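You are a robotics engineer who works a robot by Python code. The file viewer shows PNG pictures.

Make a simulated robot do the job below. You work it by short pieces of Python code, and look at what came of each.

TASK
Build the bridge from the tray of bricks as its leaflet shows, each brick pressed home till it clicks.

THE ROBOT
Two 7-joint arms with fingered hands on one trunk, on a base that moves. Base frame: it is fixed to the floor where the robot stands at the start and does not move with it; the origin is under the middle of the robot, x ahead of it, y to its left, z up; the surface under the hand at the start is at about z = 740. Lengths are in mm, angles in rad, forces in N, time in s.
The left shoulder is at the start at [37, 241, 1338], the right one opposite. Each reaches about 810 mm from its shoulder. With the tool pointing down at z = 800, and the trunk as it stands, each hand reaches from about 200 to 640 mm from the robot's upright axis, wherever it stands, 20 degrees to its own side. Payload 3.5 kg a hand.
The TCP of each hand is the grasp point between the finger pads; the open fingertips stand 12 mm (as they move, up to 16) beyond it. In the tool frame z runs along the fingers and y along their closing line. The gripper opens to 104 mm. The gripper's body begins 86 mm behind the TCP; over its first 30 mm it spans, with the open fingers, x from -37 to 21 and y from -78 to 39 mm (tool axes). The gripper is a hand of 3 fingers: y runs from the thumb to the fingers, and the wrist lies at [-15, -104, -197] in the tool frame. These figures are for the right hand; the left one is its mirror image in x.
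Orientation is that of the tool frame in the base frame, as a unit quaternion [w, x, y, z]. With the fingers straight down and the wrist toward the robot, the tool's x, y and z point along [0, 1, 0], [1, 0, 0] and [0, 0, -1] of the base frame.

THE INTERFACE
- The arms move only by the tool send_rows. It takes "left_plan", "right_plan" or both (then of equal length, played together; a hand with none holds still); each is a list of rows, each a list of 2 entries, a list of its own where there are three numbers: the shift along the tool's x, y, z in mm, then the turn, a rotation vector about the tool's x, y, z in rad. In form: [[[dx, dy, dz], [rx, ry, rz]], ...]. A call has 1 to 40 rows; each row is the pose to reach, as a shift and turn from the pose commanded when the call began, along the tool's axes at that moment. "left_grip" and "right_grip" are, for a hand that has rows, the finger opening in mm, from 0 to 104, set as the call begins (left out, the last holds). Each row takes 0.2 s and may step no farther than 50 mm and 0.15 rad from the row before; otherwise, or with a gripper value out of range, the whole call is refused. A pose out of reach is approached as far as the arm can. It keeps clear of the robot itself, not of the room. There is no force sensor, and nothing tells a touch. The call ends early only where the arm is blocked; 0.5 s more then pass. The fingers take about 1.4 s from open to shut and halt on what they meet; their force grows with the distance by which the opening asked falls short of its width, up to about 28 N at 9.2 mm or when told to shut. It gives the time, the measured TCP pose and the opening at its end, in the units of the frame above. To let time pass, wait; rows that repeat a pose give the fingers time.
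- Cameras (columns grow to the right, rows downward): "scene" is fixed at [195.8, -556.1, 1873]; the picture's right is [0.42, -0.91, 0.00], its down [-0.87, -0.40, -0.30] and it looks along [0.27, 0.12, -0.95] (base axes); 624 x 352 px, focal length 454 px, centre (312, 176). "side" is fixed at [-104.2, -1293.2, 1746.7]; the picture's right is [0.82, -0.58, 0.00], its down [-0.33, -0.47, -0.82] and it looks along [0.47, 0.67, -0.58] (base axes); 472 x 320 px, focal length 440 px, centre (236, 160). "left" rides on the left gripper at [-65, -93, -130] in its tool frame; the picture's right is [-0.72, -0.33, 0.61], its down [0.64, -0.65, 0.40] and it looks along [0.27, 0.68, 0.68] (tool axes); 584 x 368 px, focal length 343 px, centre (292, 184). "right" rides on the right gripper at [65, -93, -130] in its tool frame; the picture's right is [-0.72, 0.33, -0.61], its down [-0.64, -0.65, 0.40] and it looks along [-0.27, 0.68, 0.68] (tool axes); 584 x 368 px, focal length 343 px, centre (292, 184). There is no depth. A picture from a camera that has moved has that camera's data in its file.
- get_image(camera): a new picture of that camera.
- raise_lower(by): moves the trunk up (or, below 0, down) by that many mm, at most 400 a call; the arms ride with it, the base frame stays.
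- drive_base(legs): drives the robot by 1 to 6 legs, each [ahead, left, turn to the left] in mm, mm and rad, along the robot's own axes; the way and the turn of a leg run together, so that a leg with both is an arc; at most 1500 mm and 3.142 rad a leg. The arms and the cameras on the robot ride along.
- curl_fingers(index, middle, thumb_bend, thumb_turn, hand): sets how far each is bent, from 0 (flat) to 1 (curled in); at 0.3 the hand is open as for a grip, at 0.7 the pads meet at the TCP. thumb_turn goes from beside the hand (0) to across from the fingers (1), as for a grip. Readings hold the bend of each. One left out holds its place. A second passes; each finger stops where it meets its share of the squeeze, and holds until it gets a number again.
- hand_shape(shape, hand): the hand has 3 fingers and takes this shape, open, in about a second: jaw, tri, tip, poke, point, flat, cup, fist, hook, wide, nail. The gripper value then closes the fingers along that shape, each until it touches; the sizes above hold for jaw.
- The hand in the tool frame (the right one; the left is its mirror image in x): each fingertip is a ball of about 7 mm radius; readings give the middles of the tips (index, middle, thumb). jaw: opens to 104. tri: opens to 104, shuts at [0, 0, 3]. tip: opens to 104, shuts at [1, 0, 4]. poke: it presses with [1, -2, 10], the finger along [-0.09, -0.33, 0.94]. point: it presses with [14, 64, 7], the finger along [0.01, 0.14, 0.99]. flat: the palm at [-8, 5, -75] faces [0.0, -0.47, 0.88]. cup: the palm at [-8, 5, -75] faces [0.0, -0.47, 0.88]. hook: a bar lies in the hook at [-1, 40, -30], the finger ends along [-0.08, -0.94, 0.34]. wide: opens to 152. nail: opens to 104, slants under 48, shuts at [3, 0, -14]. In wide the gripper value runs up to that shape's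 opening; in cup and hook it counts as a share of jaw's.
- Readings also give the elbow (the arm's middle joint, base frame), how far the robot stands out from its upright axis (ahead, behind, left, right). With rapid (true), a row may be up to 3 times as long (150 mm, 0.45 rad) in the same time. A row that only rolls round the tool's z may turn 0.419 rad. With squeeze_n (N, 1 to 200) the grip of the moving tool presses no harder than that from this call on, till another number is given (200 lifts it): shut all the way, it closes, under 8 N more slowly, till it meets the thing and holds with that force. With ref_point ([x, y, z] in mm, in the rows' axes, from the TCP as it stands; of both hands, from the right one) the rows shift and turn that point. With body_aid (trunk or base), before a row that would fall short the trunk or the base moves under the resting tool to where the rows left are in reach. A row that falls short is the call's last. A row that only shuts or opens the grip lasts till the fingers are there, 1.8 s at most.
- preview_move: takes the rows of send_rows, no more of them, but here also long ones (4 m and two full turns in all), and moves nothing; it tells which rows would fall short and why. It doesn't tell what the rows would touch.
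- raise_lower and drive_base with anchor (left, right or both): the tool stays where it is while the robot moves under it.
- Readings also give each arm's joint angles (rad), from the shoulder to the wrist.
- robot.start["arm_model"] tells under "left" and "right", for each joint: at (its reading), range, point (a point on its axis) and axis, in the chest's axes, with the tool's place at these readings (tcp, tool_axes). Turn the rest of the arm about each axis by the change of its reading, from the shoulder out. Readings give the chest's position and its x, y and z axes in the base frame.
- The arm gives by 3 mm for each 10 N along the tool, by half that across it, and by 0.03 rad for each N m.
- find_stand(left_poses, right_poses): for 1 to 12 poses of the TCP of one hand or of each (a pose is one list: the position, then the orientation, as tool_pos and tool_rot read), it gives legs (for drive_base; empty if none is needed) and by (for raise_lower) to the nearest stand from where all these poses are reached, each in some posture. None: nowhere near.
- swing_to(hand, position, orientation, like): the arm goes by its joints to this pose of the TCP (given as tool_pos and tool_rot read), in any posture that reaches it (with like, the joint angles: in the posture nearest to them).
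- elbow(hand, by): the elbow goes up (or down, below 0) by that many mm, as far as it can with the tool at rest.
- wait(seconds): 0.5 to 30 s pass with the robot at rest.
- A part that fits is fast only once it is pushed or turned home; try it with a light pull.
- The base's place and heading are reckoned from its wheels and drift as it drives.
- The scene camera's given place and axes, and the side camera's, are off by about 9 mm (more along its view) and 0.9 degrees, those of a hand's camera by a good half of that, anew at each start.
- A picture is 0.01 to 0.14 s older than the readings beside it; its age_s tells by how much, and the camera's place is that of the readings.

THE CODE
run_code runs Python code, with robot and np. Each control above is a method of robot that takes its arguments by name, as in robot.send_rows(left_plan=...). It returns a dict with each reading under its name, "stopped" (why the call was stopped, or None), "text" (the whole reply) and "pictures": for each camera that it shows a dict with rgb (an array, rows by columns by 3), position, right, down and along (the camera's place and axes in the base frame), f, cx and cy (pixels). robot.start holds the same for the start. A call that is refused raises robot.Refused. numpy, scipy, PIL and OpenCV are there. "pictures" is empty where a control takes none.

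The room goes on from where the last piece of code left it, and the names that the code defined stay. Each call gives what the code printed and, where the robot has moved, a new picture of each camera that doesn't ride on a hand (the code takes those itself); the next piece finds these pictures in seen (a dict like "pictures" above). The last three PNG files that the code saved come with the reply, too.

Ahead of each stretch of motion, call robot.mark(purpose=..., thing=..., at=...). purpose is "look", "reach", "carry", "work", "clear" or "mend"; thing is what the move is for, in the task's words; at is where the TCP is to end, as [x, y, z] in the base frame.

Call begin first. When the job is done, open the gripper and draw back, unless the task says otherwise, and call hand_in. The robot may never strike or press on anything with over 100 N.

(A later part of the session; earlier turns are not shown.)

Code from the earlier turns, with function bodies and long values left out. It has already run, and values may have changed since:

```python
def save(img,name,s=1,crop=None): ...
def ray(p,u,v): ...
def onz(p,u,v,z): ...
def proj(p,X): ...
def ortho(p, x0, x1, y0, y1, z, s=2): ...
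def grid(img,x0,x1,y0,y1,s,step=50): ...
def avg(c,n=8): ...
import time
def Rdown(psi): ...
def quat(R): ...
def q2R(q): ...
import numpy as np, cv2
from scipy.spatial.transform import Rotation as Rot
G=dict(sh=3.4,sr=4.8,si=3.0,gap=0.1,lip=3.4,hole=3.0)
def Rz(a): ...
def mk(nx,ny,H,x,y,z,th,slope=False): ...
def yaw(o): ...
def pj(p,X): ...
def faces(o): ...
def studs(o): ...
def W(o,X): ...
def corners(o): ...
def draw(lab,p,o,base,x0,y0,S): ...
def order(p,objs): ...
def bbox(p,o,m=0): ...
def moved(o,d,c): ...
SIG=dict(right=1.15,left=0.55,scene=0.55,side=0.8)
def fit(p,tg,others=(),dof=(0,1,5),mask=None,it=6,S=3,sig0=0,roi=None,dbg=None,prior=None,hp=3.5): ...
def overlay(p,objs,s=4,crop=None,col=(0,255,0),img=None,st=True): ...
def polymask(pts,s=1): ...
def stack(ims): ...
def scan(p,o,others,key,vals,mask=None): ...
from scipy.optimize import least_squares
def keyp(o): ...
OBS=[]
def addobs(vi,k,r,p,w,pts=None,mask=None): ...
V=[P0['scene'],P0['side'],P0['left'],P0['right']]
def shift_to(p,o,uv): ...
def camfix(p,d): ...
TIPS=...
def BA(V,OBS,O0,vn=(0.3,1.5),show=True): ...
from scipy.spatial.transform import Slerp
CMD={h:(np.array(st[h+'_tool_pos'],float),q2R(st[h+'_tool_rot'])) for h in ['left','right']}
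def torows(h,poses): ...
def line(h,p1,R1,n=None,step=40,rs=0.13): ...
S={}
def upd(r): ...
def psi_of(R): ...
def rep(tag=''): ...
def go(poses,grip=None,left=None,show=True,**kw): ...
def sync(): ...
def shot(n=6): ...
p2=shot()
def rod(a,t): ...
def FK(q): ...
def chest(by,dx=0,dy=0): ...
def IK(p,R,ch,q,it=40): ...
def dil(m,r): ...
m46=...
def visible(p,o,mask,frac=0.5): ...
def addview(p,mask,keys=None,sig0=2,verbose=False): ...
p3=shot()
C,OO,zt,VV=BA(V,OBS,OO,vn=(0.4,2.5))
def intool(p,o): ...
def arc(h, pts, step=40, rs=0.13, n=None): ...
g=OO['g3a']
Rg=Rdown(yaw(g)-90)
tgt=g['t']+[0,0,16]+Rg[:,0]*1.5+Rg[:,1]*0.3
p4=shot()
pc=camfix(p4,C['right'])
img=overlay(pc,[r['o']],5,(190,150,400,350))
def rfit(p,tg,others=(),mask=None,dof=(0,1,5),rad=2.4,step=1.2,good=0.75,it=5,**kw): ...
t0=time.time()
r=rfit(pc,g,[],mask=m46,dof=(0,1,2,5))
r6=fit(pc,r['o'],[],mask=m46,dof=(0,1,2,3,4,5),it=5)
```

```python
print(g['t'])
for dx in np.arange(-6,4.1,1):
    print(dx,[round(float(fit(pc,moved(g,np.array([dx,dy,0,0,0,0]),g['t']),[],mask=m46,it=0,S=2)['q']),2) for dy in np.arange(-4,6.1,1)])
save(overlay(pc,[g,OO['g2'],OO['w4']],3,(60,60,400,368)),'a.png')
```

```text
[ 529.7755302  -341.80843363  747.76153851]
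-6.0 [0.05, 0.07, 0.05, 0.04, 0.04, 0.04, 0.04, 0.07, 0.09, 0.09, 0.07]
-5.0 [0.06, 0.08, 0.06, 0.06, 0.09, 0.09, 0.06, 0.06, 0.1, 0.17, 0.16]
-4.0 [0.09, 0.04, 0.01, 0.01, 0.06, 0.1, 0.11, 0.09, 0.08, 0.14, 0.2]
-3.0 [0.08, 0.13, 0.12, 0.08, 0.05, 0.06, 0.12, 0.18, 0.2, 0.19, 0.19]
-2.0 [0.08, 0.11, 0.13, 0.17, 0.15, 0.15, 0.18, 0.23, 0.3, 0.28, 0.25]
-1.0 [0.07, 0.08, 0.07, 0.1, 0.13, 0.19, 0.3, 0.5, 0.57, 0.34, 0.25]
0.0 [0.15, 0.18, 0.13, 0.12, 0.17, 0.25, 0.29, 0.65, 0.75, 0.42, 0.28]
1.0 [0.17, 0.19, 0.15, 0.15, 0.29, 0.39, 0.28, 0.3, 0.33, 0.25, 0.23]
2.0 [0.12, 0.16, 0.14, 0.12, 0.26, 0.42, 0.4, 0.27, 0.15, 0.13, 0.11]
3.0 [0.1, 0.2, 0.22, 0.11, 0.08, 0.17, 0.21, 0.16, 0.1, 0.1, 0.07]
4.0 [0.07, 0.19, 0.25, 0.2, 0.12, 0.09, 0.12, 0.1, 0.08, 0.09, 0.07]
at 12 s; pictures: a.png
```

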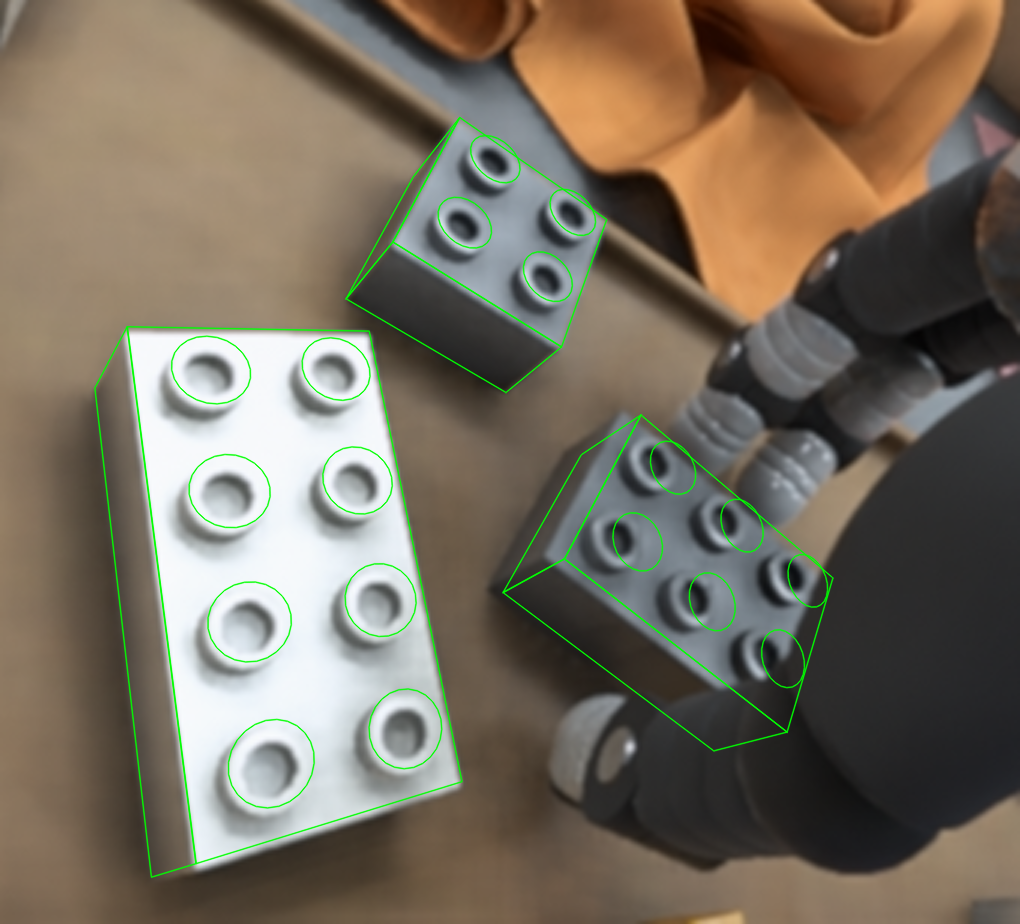

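```python
r=rfit(pc,moved(g,np.array([-0.3,3.7,0,0,0,0]),g['t']),[],mask=m46,dof=(0,1,2,5)); print(r['d'],r['q'],r['sd'],intool(p4,r['o'])); g4=r['o']
go([CMD['right']],grip=0)
p5=shot(); pc=camfix(p5,C['right'])
img=cv2.resize(p5['rgb'][130:368,170:420],None,fx=5,fy=5,interpolation=cv2.INTER_CUBIC)
for f in p5['tips']:
    X=p5['tp']+p5['tR']@f; uv=pj(pc,X); rr=7*343/np.linalg.norm(X-pc['position'])
    cv2.circle(img,tuple(((uv-[170,130])*5).astype(int)),int(rr*5),(255,0,0),1)
save(img,'a.png'); print(S['right_bend'])
```

```text
[ 0.24422621 -0.35470571 -0.42451535  0.          0.          0.2452972 ] 0.8649568474285122 [0.03127098 0.04357441 0.06106081 0.01333821] (array([-0.45077904, -0.4587434 , 16.4627423 ]), array([[ 0.99993278, -0.01154204, -0.00110371],
       [-0.01154019, -0.99993202,  0.00166756],
       [-0.00112288, -0.00165472, -0.999998  ]]))
 t 13.7 stop None p [ 531.  -339.3  765.6] err [0.4 1.2 1.8] rot err(mrad) [-0.6 -2.8  0.7] psi -23.0 w 21.1 tips [[6.3, 15.8, 4.1], [-11.1, 16.7, 3.7], [0.1, -24.1, 4.7]]
[0.63, 0.62, 0.6, 1.0]
at 14 s; pictures: scene, side, a.png
```

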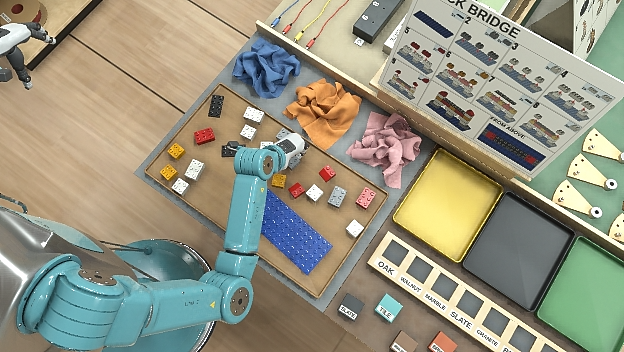

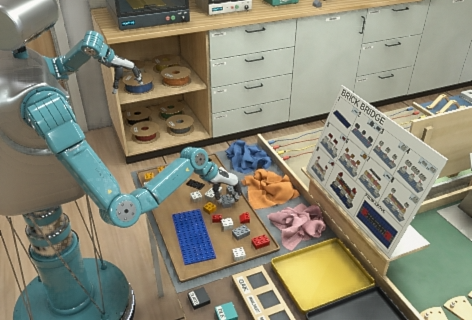

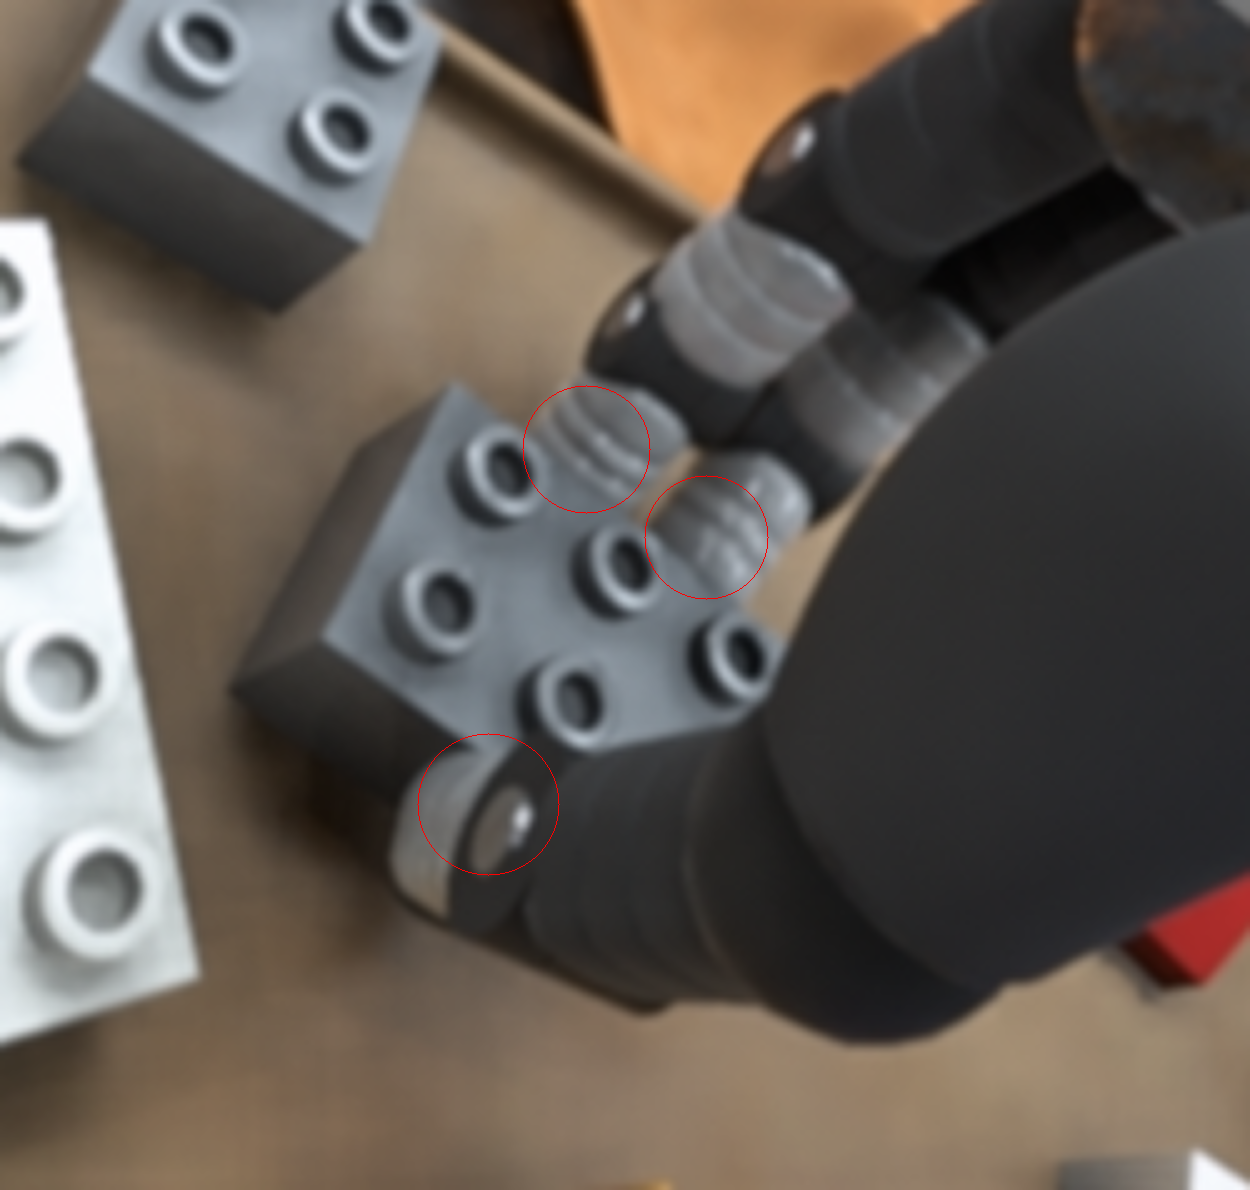

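```python
def c5(pts): return [[(x/5+170)*2,(y/5+130)*2] for x,y in pts]
mC=dil(polymask([c5([(545,410),(585,365),(600,310),(660,255),(740,200),(770,120),(840,85)])+[[780,220],[820,192],[900,196],[1168,255],[1168,736],[1030,736],[935,562],[850,612]]+c5([(1050,975),(900,1050),(760,1005),(650,1018),(520,975),(395,905),(385,850),(405,780),(470,745),(520,738),(590,750),(740,720),(780,660),(800,600),(750,605),(700,575),(660,520),(620,505),(570,460)])],2),3)
r=rfit(pc,moved(g4,np.r_[-3.5*p5['tR'][:,1],0,0,0],g4['t']),[],mask=mC,dof=(0,1,2,5)); print(r['d'],r['q'],r['sd'],intool(p5,r['o']))
r=fit(pc,r['o'],[],mask=mC,dof=(0,1,2,3,4,5),it=6); print(r['d'],r['q'],r['sd'],intool(p5,r['o']),r['o']['t'],r['o']['R'][2])
for k in ['g2','w4']:
    rr=rfit(pc,OO[k],[],mask=mC,dof=(0,1,2,5)); print(k,rr['d'],rr['q'])
HELD=intool(p5,r['o'])
# slots: (centre along the plate's X, layer height, studs)
def slot(X,h,nx,H=19.2,flip=False,slope=False,pl=None):
    pl=pl or OO['pl']; return dict(nx=nx,ny=2,H=H,slope=slope,R=pl['R']@(Rz(180) if flip else np.eye(3)),t=W(pl,[X,0,pl['H']+h]))
def toolfor(o,held,up=0):
    R=o['R']@held[1].T; return o['t']+[0,0,up]-R@held[0],R
T=slot(88,0,3); pt,Rt_=toolfor(T,(HELD[0],np.diag([1,-1,-1.])),12); print(pt)
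robot.mark(purpose='carry',thing='grey 2x3 brick',at=(pt-[0,0,12]).tolist())
p0_,R0_=CMD['right']
go(arc('right',[(p0_+[-3,0,28],R0_),((p0_+pt)/2+[0,0,38],Rt_),(pt+[3,0,12],Rt_),(pt,Rt_)]))
p6=shot(); pc=camfix(p6,C['right'])
def heldobj(p,held,o):
    q=dict(o); q['t']=p['tp']+p['tR']@held[0]; q['R']=p['tR']@held[1]; return q
hb=heldobj(p6,HELD,g4)
save(overlay(pc,[OO['pl'],hb],2.5),'a.png')
```

```text
[-2.06843539  1.06773682 -0.46024158  0.          0.          0.34458331] 0.87623563046319 [0.03328386 0.04505136 0.06355801 0.01622051] (array([ 0.43412376, -7.37854291, 18.71278953]), array([[ 9.99586020e-01, -2.87657902e-02,  5.63852271e-04],
       [-2.87672462e-02, -9.99582296e-01,  2.77127393e-03],
       [ 4.83898863e-04, -2.78634715e-03, -9.99996001e-01]]))
[-0.05810296  0.03424361  0.07075514 -0.03725974  0.15896997 -0.05547972] 0.8778530769684896 [0.04197546 0.05829347 0.07906594 0.0256887  0.03254151 0.02024837] (array([ 0.35057931, -7.57183951, 18.64081137]), array([[ 0.99964814, -0.02597481,  0.00537644],
       [-0.02602438, -0.99961743,  0.00936652],
       [ 0.00513109, -0.00950314, -0.99994168]])) [ 524.21882354 -336.02911009  746.93847721] [-0.00463954  0.00671824  0.99996667]
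g2 [-2.21335757  1.09849892 -0.22635291  0.          0.          0.0165647 ] 0.8720980611705444
w4 [-1.67706803  0.92075701 -0.88563049  0.          0.          0.00449159] 0.9040443088337702
[ 388.1746039  -326.20090565  785.07543178]
 t 15.8 stop None p [ 387.9 -324.6  783.9] err [-0.3  1.6 -1.2] rot err(mrad) [-2.1 -4.   3.7] psi -18.3 w 13.5 tips [[4.1, 15.3, 4.0], [-11.3, 11.5, 3.9], [3.5, -22.0, 2.7]]
at 16 s; pictures: scene, side, a.png
```

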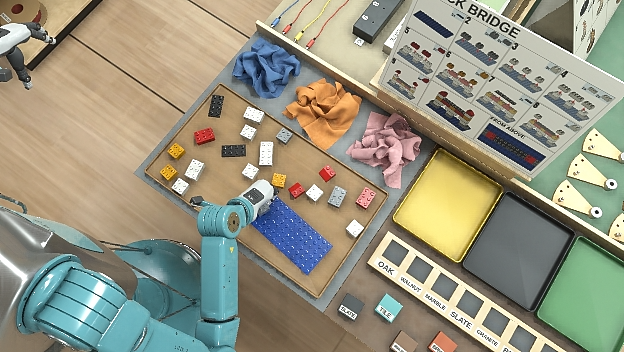

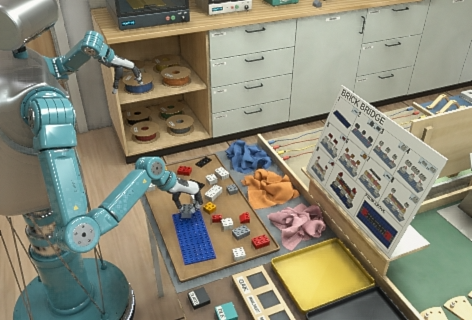

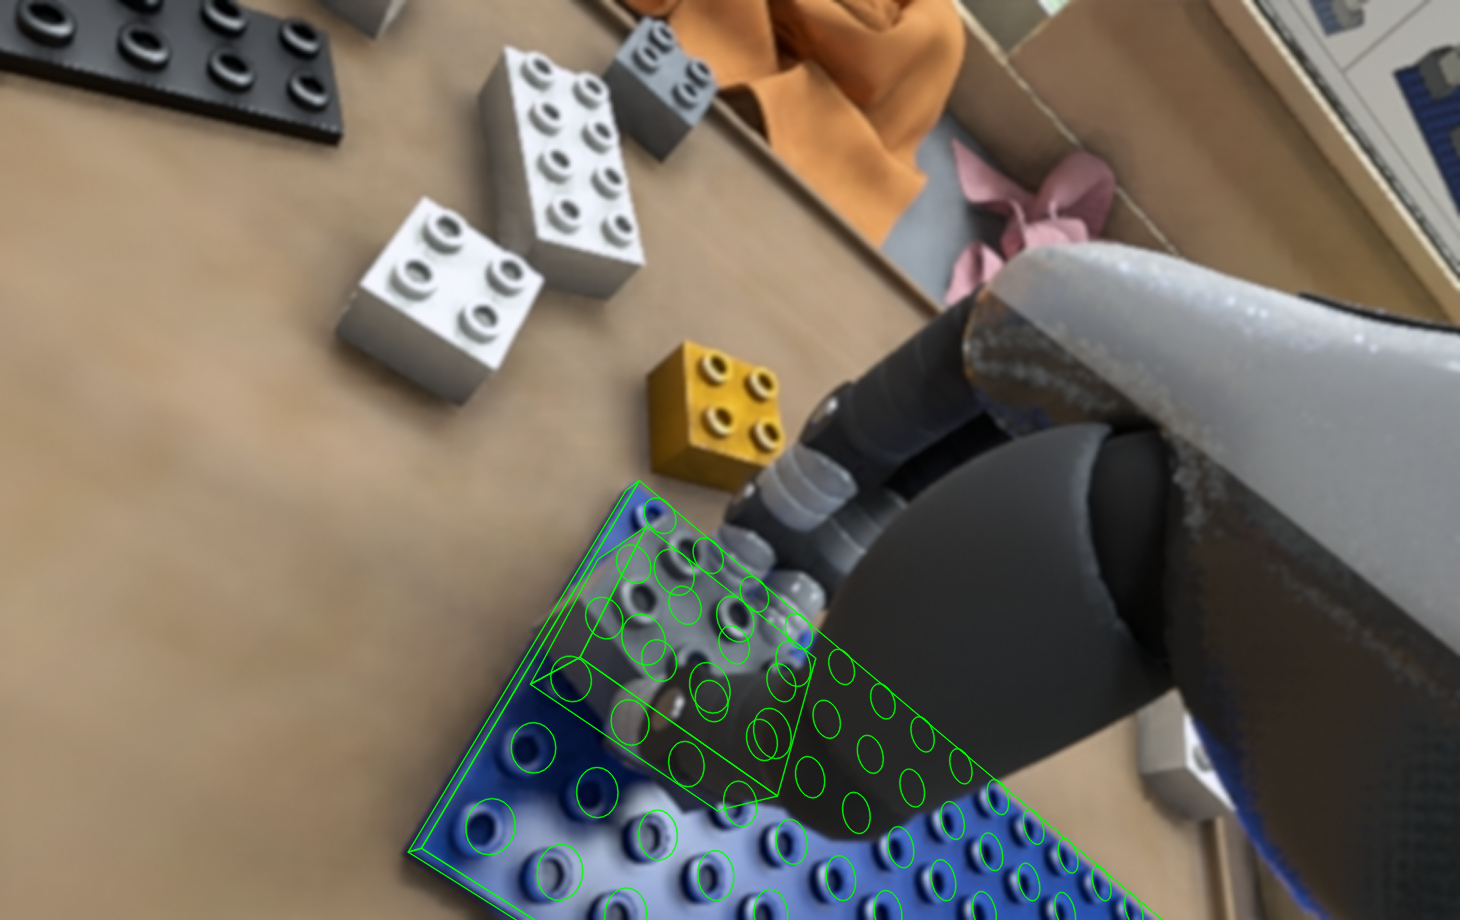

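```python
img=cv2.resize(p6['rgb'][170:350,190:380],None,fx=6,fy=6,interpolation=cv2.INTER_CUBIC)
img=(255*(img/255.)**0.7).astype(np.uint8)
save(img,'a.png'); print(S['right_bend'])
q=robot.get_image(camera='side')['pictures']['side']; save(q['rgb'],'b.png',10,(160,170,230,240))
```

```text
[0.64, 0.67, 0.6, 0.99]
at 16 s; pictures: a.png, b.png
```

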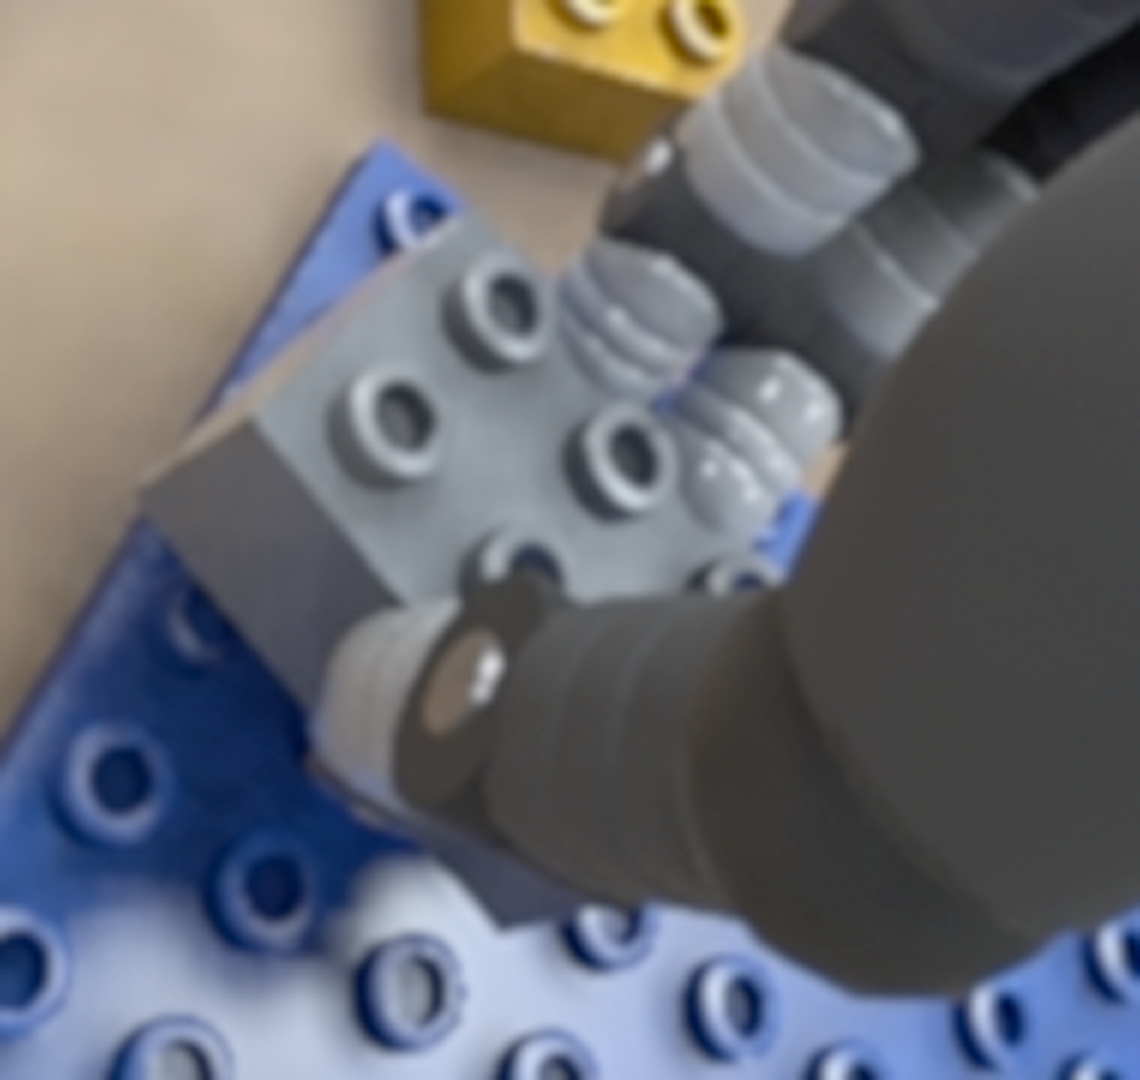

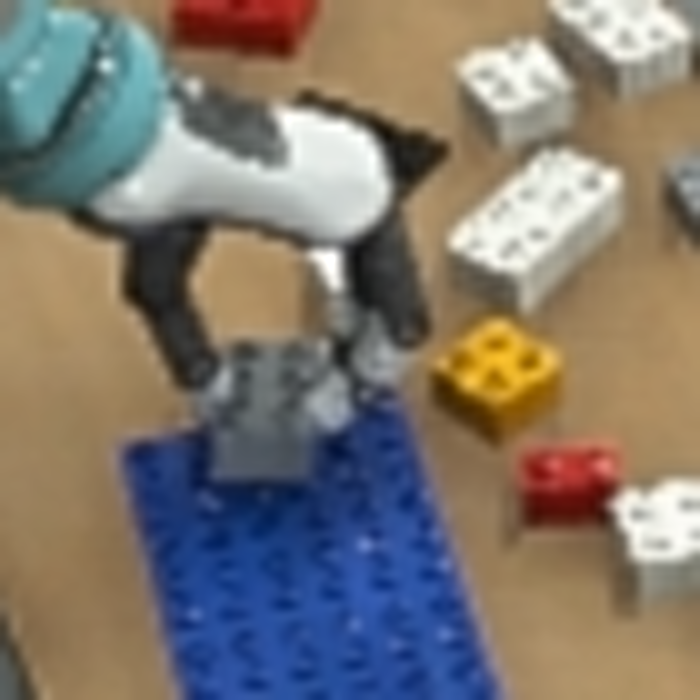

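```python
def c6(pts): return [[(x/6+190)*2,(y/6+170)*2] for x,y in pts]
HB=[[780,220],[820,192],[900,196],[1168,255],[1168,736],[1030,736],[935,562],[850,612]]
mC2=dil(polymask([c6([(555,290),(595,230),(610,180),(680,110),(760,40),(800,0)])+HB+c6([(1040,950),(960,998),(860,998),(750,915),(600,905),(420,835),(350,805),(305,760),(320,670),(360,615),(450,595),(510,565),(560,600),(775,585),(810,500),(740,535),(690,510),(670,400),(600,390),(560,340)])],2),2)
def pnp(p,o,X,uv):
    def f(d): 
        return (pj(p,W(moved(o,d,o['t']+o['R'][:,2]*o['H']),X))-uv).ravel()
    s=least_squares(f,np.zeros(6)); print('pnp rms',np.sqrt(np.mean(s.fun**2))); return moved(o,s.x,o['t']+o['R'][:,2]*o['H'])
a=23.85;b=15.85
X=np.array([[a,b,19.2],[a,b,0],[-a,b,0],[16,8,23.4],[16,-8,23.4],[0,-8,23.4]]); uv=np.array([(255,418),(142,492),(503,925),(393,420),(503,307),(628,457)])/6+[190,170]
h0=pnp(pc,hb,X,uv)
r=fit(pc,h0,[OO['pl']],mask=mC2,dof=(0,1,2,3,4,5),it=6); h6=r['o']; print(r['d'],r['q'],r['sd'],intool(p6,h6),h6['t'],h6['R'][2],yaw(h6))
rp=rfit(pc,OO['pl'],[h6],mask=mC2,dof=(0,1,2,3,4,5),good=0.55); print(rp['d'],rp['q'],rp['sd'],rp['o']['t'],rp['o']['R'][2],yaw(rp['o']))
for k in ['w2b','w4','k4b']:
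    rr=rfit(pc,OO[k],[],mask=mC2,dof=(0,1,2,5)); print(k,rr['d'],rr['q'])
save(overlay(pc,[h6],5,(190,170,380,350)),'a.png')
```

```text
pnp rms 0.5695501640432822
[-2.21463135  2.40133369  4.35571324  0.65512778 -0.14303865  0.16903511] 0.7353679665911683 [0.06300186 0.07294187 0.10912855 0.04238461 0.0476331  0.03020503] (array([ 2.17107979, -6.20527436, 18.73079057]), array([[ 0.96391396,  0.26616551,  0.00508012],
       [ 0.26593154, -0.96359474,  0.02766936],
       [ 0.01225981, -0.02531992, -0.99960422]])) [ 382.76444076 -320.62920853  765.14045898] [-0.01178181  0.02087724  0.99971262] 56.27453496828225
[-7.19984943e-01  1.27301331e+00 -8.33582481e-01  7.30784529e-03
 -3.19644648e-02  1.05454354e-03] 0.6287957628368559 [0.02658059 0.0516579  0.05936925 0.00988816 0.02171778 0.00571575] [ 352.45832495 -405.63674972  747.20104653] [ 8.53710734e-04 -1.39997711e-03  9.99998656e-01] 71.49300906470245
w2b [-1.12457379  1.12946574  0.16989214  0.          0.         -0.0757967 ] 0.9341661414799046
w4 [-1.86423028  1.36253397  0.72571964  0.          0.         -0.04921292] 0.8025040020311783
k4b [ 0.45678121  1.25460522 -1.49795638  0.          0.         -0.0440031 ] 0.7059003771622254
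at 16 s; pictures: a.png
```

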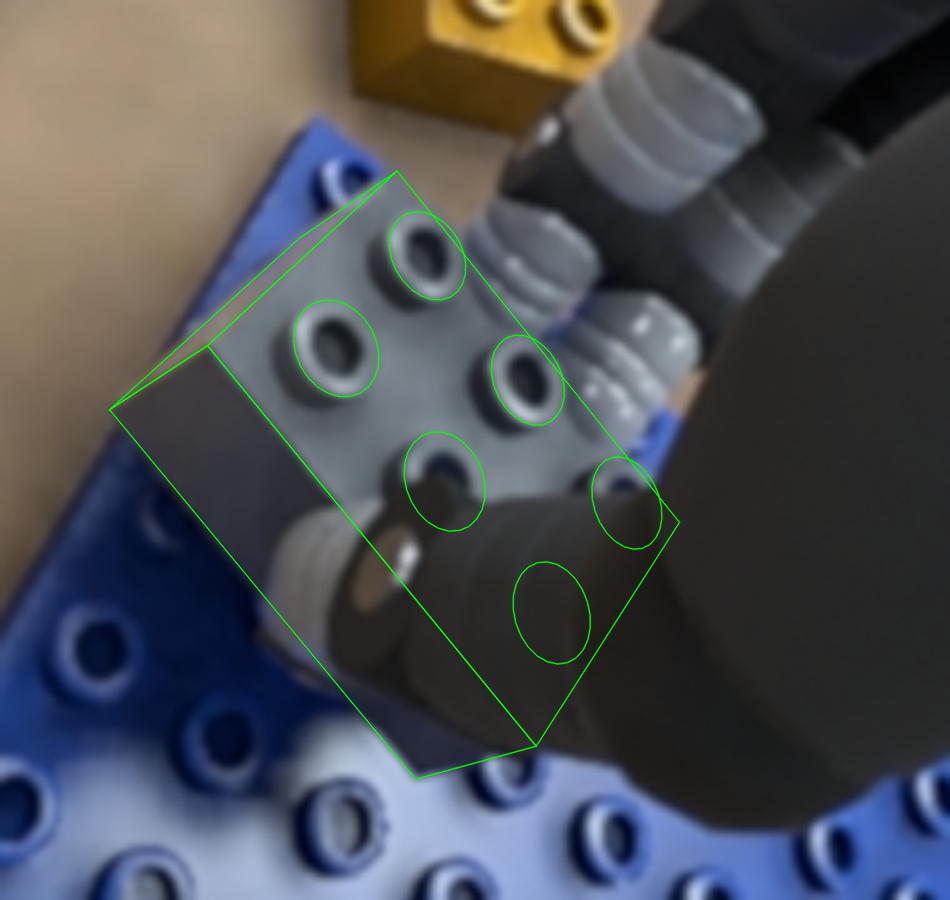

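```python
PL=dict(rp['o']); PL['R']=Rz(yaw(PL))
T=slot(88,0,3,pl=PL); pt,Rt_=toolfor(T,(np.array([1,-3,18.7]),np.diag([1,-1,-1.])),11); print(pt,S['p'])
def relto(pt,Rt_,p=None):
    # command that moves the measured pose to (pt,Rt_)
    p0,R0=CMD['right']; return (p0+pt-S['p'],Rt_@S['R'].T@R0)
tg_=relto(pt,Rt_)
go(line('right',tg_[0],CMD['right'][1],3),grip=24)
p7=shot(); pc=camfix(p7,C['right']); print(S['right_bend'])
def gam(img,g=0.75): return (255*(img/255.)**g).astype(np.uint8)
save(gam(cv2.resize(p7['rgb'][170:350,190:380],None,fx=6,fy=6,interpolation=cv2.INTER_CUBIC)),'a.png')
```

```text
[ 382.91875138 -324.08822171  783.30104653] [ 387.9 -324.6  783.9]
 t 16.9 stop None p [ 382.7 -325.4  784.5] err [-0.5  0.3  0. ] rot err(mrad) [-1.6 -1.2  3.7] psi -18.3 w 26.4 tips [[4.4, 20.8, 5.4], [-11.1, 16.8, 4.4], [3.6, -26.2, 3.2]]
[0.59, 0.62, 0.57, 0.99]
at 17 s; pictures: scene, side, a.png
```

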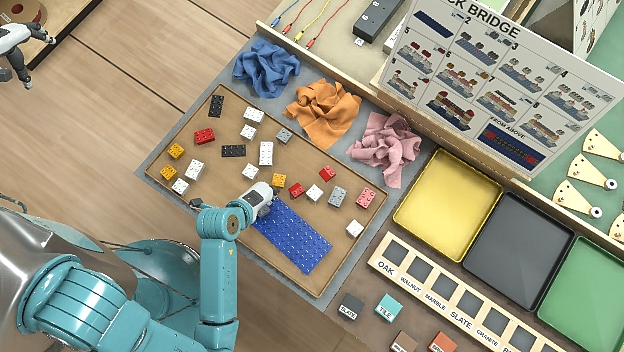

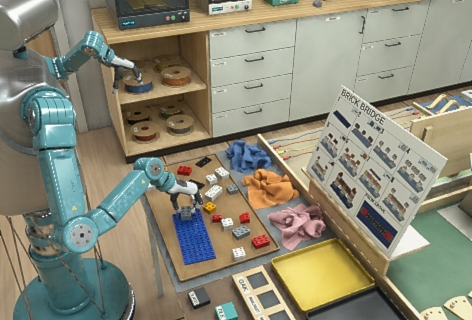

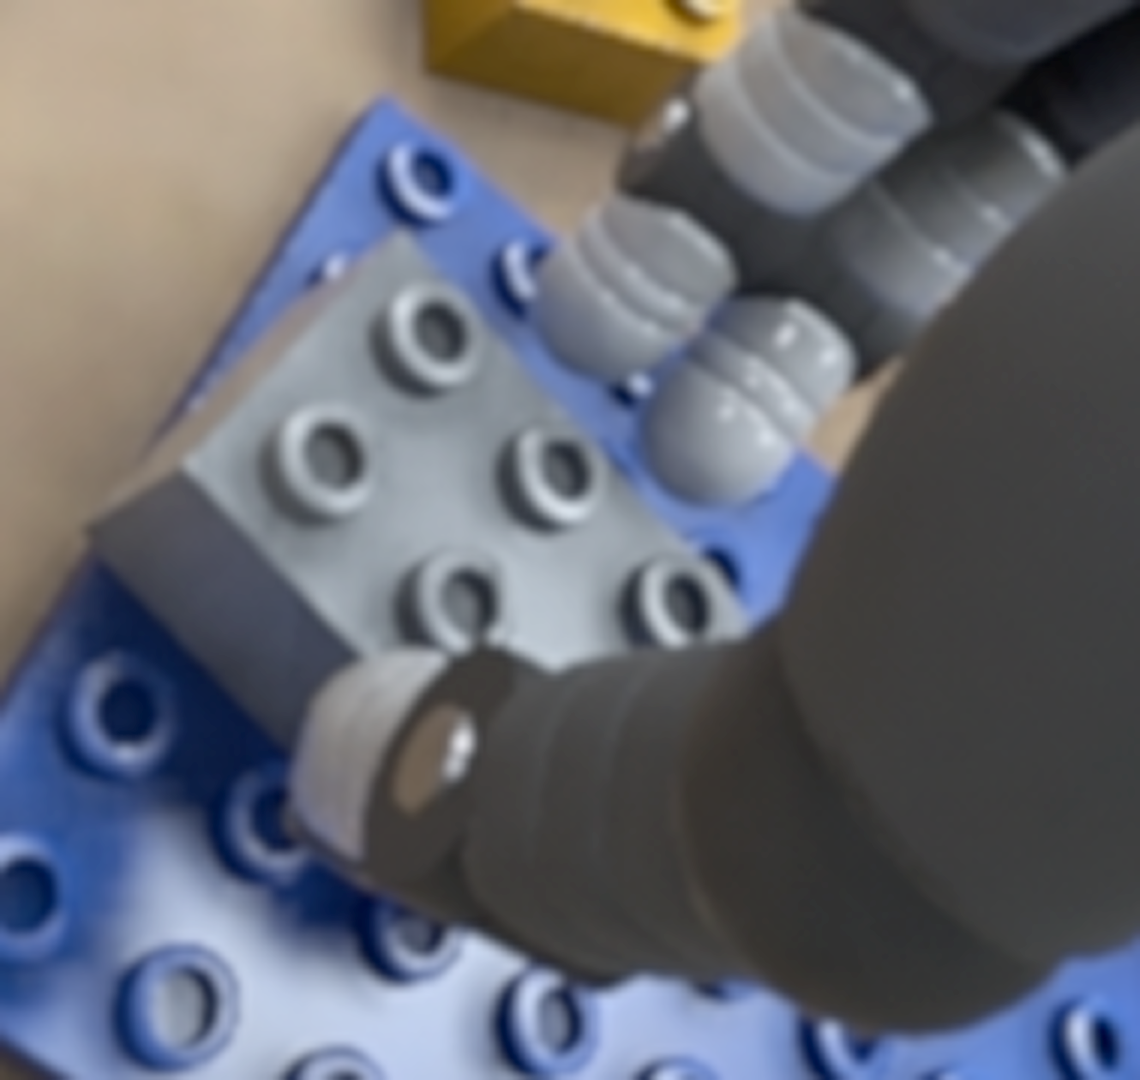

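```python
m7=dil(polymask([c6([(530,300),(560,250),(610,195),(620,160),(690,70),(790,0)])+HB+c6([(1050,985),(960,1035),(860,1035),(750,985),(600,990),(420,915),(330,865),(285,810),(305,710),(350,655),(430,643),(490,637),(560,668),(760,635),(830,490),(800,470),(740,510),(680,500),(635,450),(635,385),(560,365)])],2),2)
X=np.array([[a,b,19.2],[a,b,0],[a,-b,19.2],[16,8,23.4],[16,-8,23.4],[0,-8,23.4],[0,8,23.4],[-16,-8,23.4]]); uv=np.array([(187,468),(88,527),(403,228),(325,457),(432,332),(556,472),(457,598),(682,600)])/6+[190,170]
h0=pnp(pc,h6,X,uv)
r=fit(pc,h0,[OO['pl']],mask=m7,dof=(0,1,2,3,4,5),it=6); h7=r['o']; print(r['d'],r['q'],r['sd'],intool(p7,h7),h7['t'],h7['R'][2],yaw(h7))
rp=rfit(pc,PL,[h7],mask=m7,dof=(0,1,2,3,4,5),good=0.55); print(rp['d'],rp['q'],rp['sd'],rp['o']['t'],rp['o']['R'][2],yaw(rp['o']))
def rel(o,T):
    return (T['R'].T@(o['t']-T['t'])).round(2),np.degrees(Rot.from_matrix(T['R'].T@o['R']).as_rotvec()).round(2)
print('rel',rel(h7,slot(88,0,3,pl=rp['o'])))
img=gam(overlay(pc,[h7],5,(190,170,380,350)))
for f in p7['tips']:
    X=p7['tp']+p7['tR']@f; uv=pj(pc,X); rr=7*343/np.linalg.norm(X-pc['position'])
    cv2.circle(img,tuple(((uv-[190,170])*5).astype(int)),int(rr*5),(255,0,0),1)
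save(img,'a.png')
```

```text
pnp rms 0.5295200161282784
[-2.11356982  2.0763687   4.21080068  0.74490327  0.84007977  0.05274771] 0.8046494616385866 [0.06459026 0.07457935 0.11801553 0.03711663 0.04809751 0.02963051] (array([ 2.28199283, -5.73952867, 28.11375874]), array([[ 9.81228111e-01,  1.92507557e-01,  1.14993559e-02],
       [ 1.92509952e-01, -9.81294600e-01,  9.08762694e-04],
       [ 1.14591996e-02,  1.32203696e-03, -9.99933467e-01]])) [ 378.00011739 -321.476899    756.37432679] [-0.01229599 -0.00313728  0.99991948] 60.59982423010551
[-0.52366661 -0.875175   -0.78497094  0.00400493  0.02296907 -0.03676983] 0.6592482641539197 [0.02392262 0.04570566 0.05246954 0.00829529 0.01624004 0.00494574] [ 351.92732802 -406.51060887  746.41607992] [-1.70711067e-04  1.15107988e-03  9.99999323e-01] 71.38760777312953
rel (array([0.91, 2.44, 3.57]), array([ -0.18,   0.7 , -10.79]))
at 17 s; pictures: a.png
```

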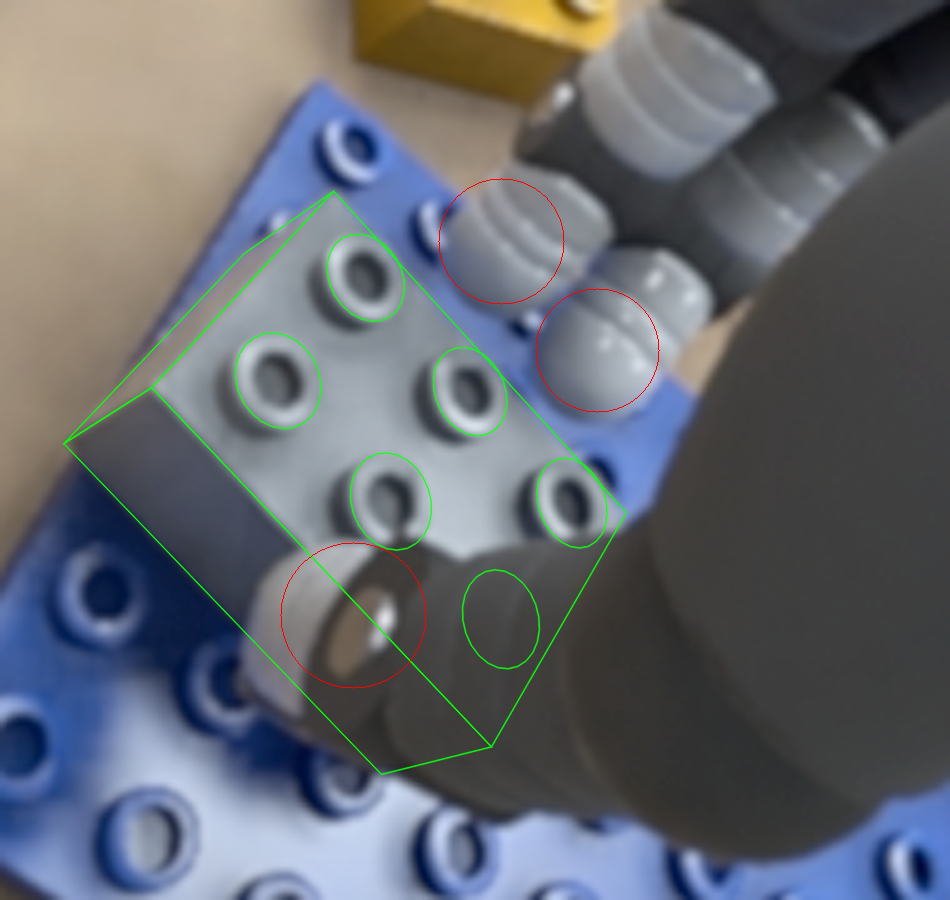

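```python
D=np.diag([1,-1,-1.])
hh=dict(h7); hh['R']=Rz(yaw(h7))
pt,Rt_=toolfor(hh,(np.array([-1.0,-3.5,14.5]),D)); p1_,R1_=relto(pt,Rt_); R1_=Rdown(psi_of(R1_)); print(pt,psi_of(R1_))
robot.mark(purpose='mend',thing='grey 2x3 brick',at=pt.tolist())
p0_,R0_=CMD['right']; Rm=Slerp([0,1],Rot.from_matrix([R0_,R1_]))(0.55).as_matrix()
go([(p0_*0.7+0.3*p1_+[0,0,4],Rm),(p1_+[0,0,9],R1_),(p1_+[0,0,3],R1_),(p1_,R1_)],grip=44)
go([CMD['right']],grip=0,squeeze_n=10); print(S['right_bend'])
p8=shot(); pc=camfix(p8,C['right'])
hh=heldobj(p8,(np.array([-1,-5,15.]),D),h7)
r=rfit(pc,hh,[PL],mask=mC,dof=(0,1,2,3,4,5),rad=3.6); h8=r['o']; print(r['d'],r['q'],r['sd'],intool(p8,h8))
rp=rfit(pc,PL,[h8],mask=mC,dof=(0,1,2,3,4,5),good=0.55); print(rp['d'],rp['q'],rp['o']['t'],rp['o']['R'][2],yaw(rp['o']))
print('rel',rel(h8,slot(88,0,3,pl=rp['o'])))
def showtips(img,p,pc,s,crop):
    for f in p['tips']:
        X=p['tp']+p['tR']@f; uv=pj(pc,X); rr=7*343/np.linalg.norm(X-pc['position'])
        cv2.circle(img,tuple(((uv-crop[:2])*s).astype(int)),int(rr*s),(255,0,0),1)
    return img
CR=(180,160,390,360)
save(showtips(gam(overlay(pc,[h8],5,CR)),p8,pc,5,np.array(CR)),'a.png')
```

```text
[ 381.54026689 -322.32385919  770.87432679] -29.61144045389277
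 t 18.0 stop None p [ 381.8 -322.5  770.4] err [-0.2  0.1 -0.5] rot err(mrad) [-0.7 -2.7  6.6] psi -29.23 w 42.4 tips [[6.5, 28.4, 3.6], [-10.8, 29.5, 3.1], [-0.7, -30.0, 2.6]]
 t 19.1 stop None p [ 382.6 -322.2  774.9] err [0.6 0.4 4. ] rot err(mrad) [-3.2 -6.5  7.6] psi -29.17 w 16.9 tips [[6.0, 18.0, 4.4], [-10.7, 17.8, 5.9], [-0.3, -20.7, 4.4]]
[0.61, 0.61, 0.63, 1.0]
[ 0.49767587  1.46803238 -2.43456191 -0.02587143  0.41595442 -0.13527539] 0.6945182456086892 [0.0614449  0.08724486 0.11579103 0.04169198 0.0521726  0.03811267] (array([ 0.30883655, -5.63462416, 17.42896287]), array([[ 0.99991258,  0.00706691,  0.01117519],
       [ 0.00687068, -0.99982322,  0.01750191],
       [ 0.0112969 , -0.0174236 , -0.99978438]]))
[-0.37240283  0.08520769 -1.20237729 -0.01520644 -0.0795917  -0.01696181] 0.7236939621117081 [ 352.11143812 -405.55638664  745.99872195] [ 5.51077296e-04 -4.02050997e-03  9.99991766e-01] 71.44483919180388
rel (array([2.06, 2.93, 4.99]), array([  0.87,   0.62, -11.02]))
at 19 s; pictures: scene, side, a.png
```

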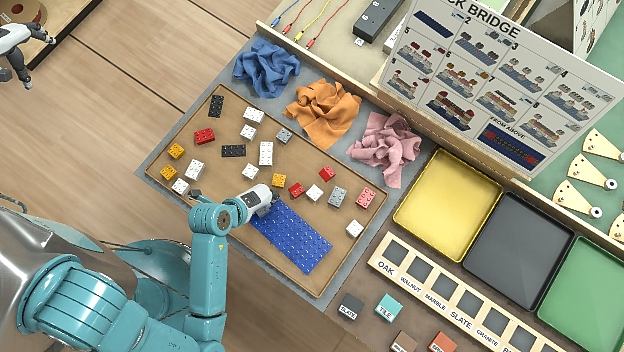

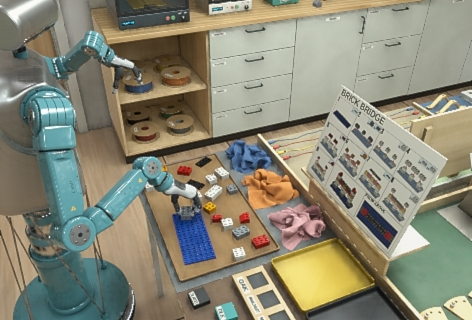

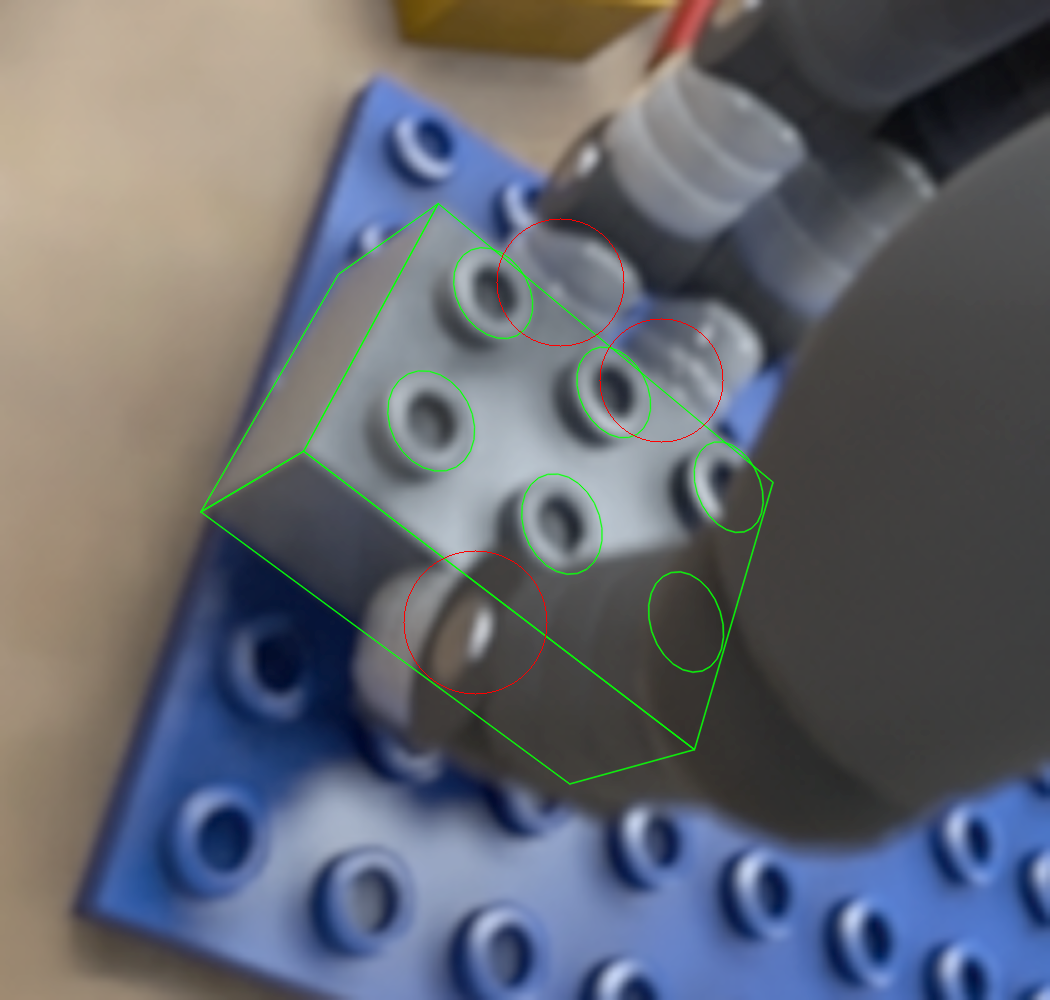

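```python
def cc(pts,s=5,crop=CR): return [[(x/s+crop[0])*2,(y/s+crop[1])*2] for x,y in pts]
mC3=dil(polymask([cc([(505,250),(535,205),(560,140),(610,110),(660,50),(690,0)])+HB+cc([(1000,775),(880,850),(790,855),(700,810),(590,805),(480,770),(390,735),(350,680),(360,615),(410,570),(450,555),(520,545),(600,555),(700,535),(760,425),(720,420),(690,415),(620,350),(560,300)])],2),2)
mU=mC|mC2|mC3
r=rfit(pc,h8,[PL],mask=mU,dof=(0,1,2,3,4,5)); h8=r['o']; print(r['d'],r['q'],r['sd'],intool(p8,h8))
rp=rfit(pc,rp['o'],[h8],mask=mU,dof=(0,1,2,3,4,5),good=0.55); print(rp['d'],rp['q'],rp['o']['t'],rp['o']['R'][2],yaw(rp['o']))
print('rel',rel(h8,slot(88,0,3,pl=rp['o'])))
PL=dict(rp['o']); T=slot(88,0,3,pl=PL); T['R']=Rz(yaw(T))
hd=intool(p8,h8); hd=(hd[0],p8['tR'].T@Rz(yaw(h8)))
pt,Rt_=toolfor(T,hd,7.0); print(pt,psi_of(Rt_))
p0_,R0_=CMD['right']; p1_=pt+[-0.2,-0.3,0.3]; R1_=Rdown(psi_of(Rt_)-0.4)
robot.mark(purpose='carry',thing='grey 2x3 brick',at=(pt-[0,0,7]).tolist())
go([(p0_+[0,0,6.5],R0_),((p0_+p1_)/2+[0,0,4],Slerp([0,1],Rot.from_matrix([R0_,R1_]))(0.5).as_matrix()),(p1_,R1_)])
def look(o,T0,mask=None,others=(),show=True,name='a.png'):
    global PL,HELD,LP,LPC,LH
    mask=mU if mask is None else mask
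    p=shot(); pc=camfix(p,C['right']); hh=heldobj(p,HELD,o)
    r=rfit(pc,hh,[PL]+list(others),mask=mask,dof=(0,1,2,3,4,5),rad=3.6); h=r['o']; HELD=intool(p,h)
    rp=rfit(pc,PL,[h]+list(others),mask=mask,dof=(0,1,2,3,4,5),good=0.55); PL=rp['o']
    print('held q',round(r['q'],2),HELD[0].round(2),np.degrees(Rot.from_matrix(HELD[1]@D).as_rotvec()).round(1),'plate q',round(rp['q'],2),PL['t'].round(1),round(yaw(PL),2),PL['R'][2].round(3))
    T=slot(*T0,pl=PL); print('rel',rel(h,T)); LP,LPC,LH=p,pc,h
    if show:
        img=overlay(pc,[h],5,CR); img=overlay(pc,[T],5,CR,col=(255,255,0),img=img,st=False); save(gam(img),name)
    return h,T
HELD=intool(p8,h8)
h,T=look(h8,(88,0,3))
```

```text
[ 0.03991725 -0.23041483 -0.17256465 -0.11067592 -0.06404429 -0.03783634] 0.8066278502975007 [0.06606743 0.09166144 0.12308169 0.04436383 0.05212936 0.03658283] (array([ 0.06475992, -5.3836579 , 17.60326238]), array([[ 0.99985563,  0.00898989,  0.01441879],
       [ 0.00881669, -0.99988875,  0.01203098],
       [ 0.01452534, -0.01190212, -0.99982366]]))
[ 0.00117326 -0.00944034 -0.00187755 -0.00193452 -0.00764048  0.00133962] 0.7296280770990302 [ 352.11505666 -405.56644422  745.99685511] [ 5.80934967e-04 -4.41345242e-03  9.99990092e-01] 71.44868924737483
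rel (array([1.78, 2.73, 4.82]), array([  0.6 ,   0.83, -11.13]))
[ 385.06062542 -323.82996661  777.08946752] -18.040283311889805
 t 20.4 stop None p [ 384.7 -323.9  776.7] err [-0.2  0.2 -0.7] rot err(mrad) [-1.2  1.6  0.8] psi -18.39 w 18.5 tips [[5.5, 17.0, 3.8], [-10.5, 18.5, 3.3], [0.6, -16.5, 2.6]]
held q 0.34 [-1.97  1.63 19.7 ] [-2.6 -0.8  0.5] plate q 0.66 [ 352.6 -406.7  747.4] 71.45 [ 0.002 -0.002  1.   ]
rel (array([-1.24, -5.76,  3.07]), array([-2.42,  1.01, -0.32]))
at 20 s; pictures: scene, side, a.png
```

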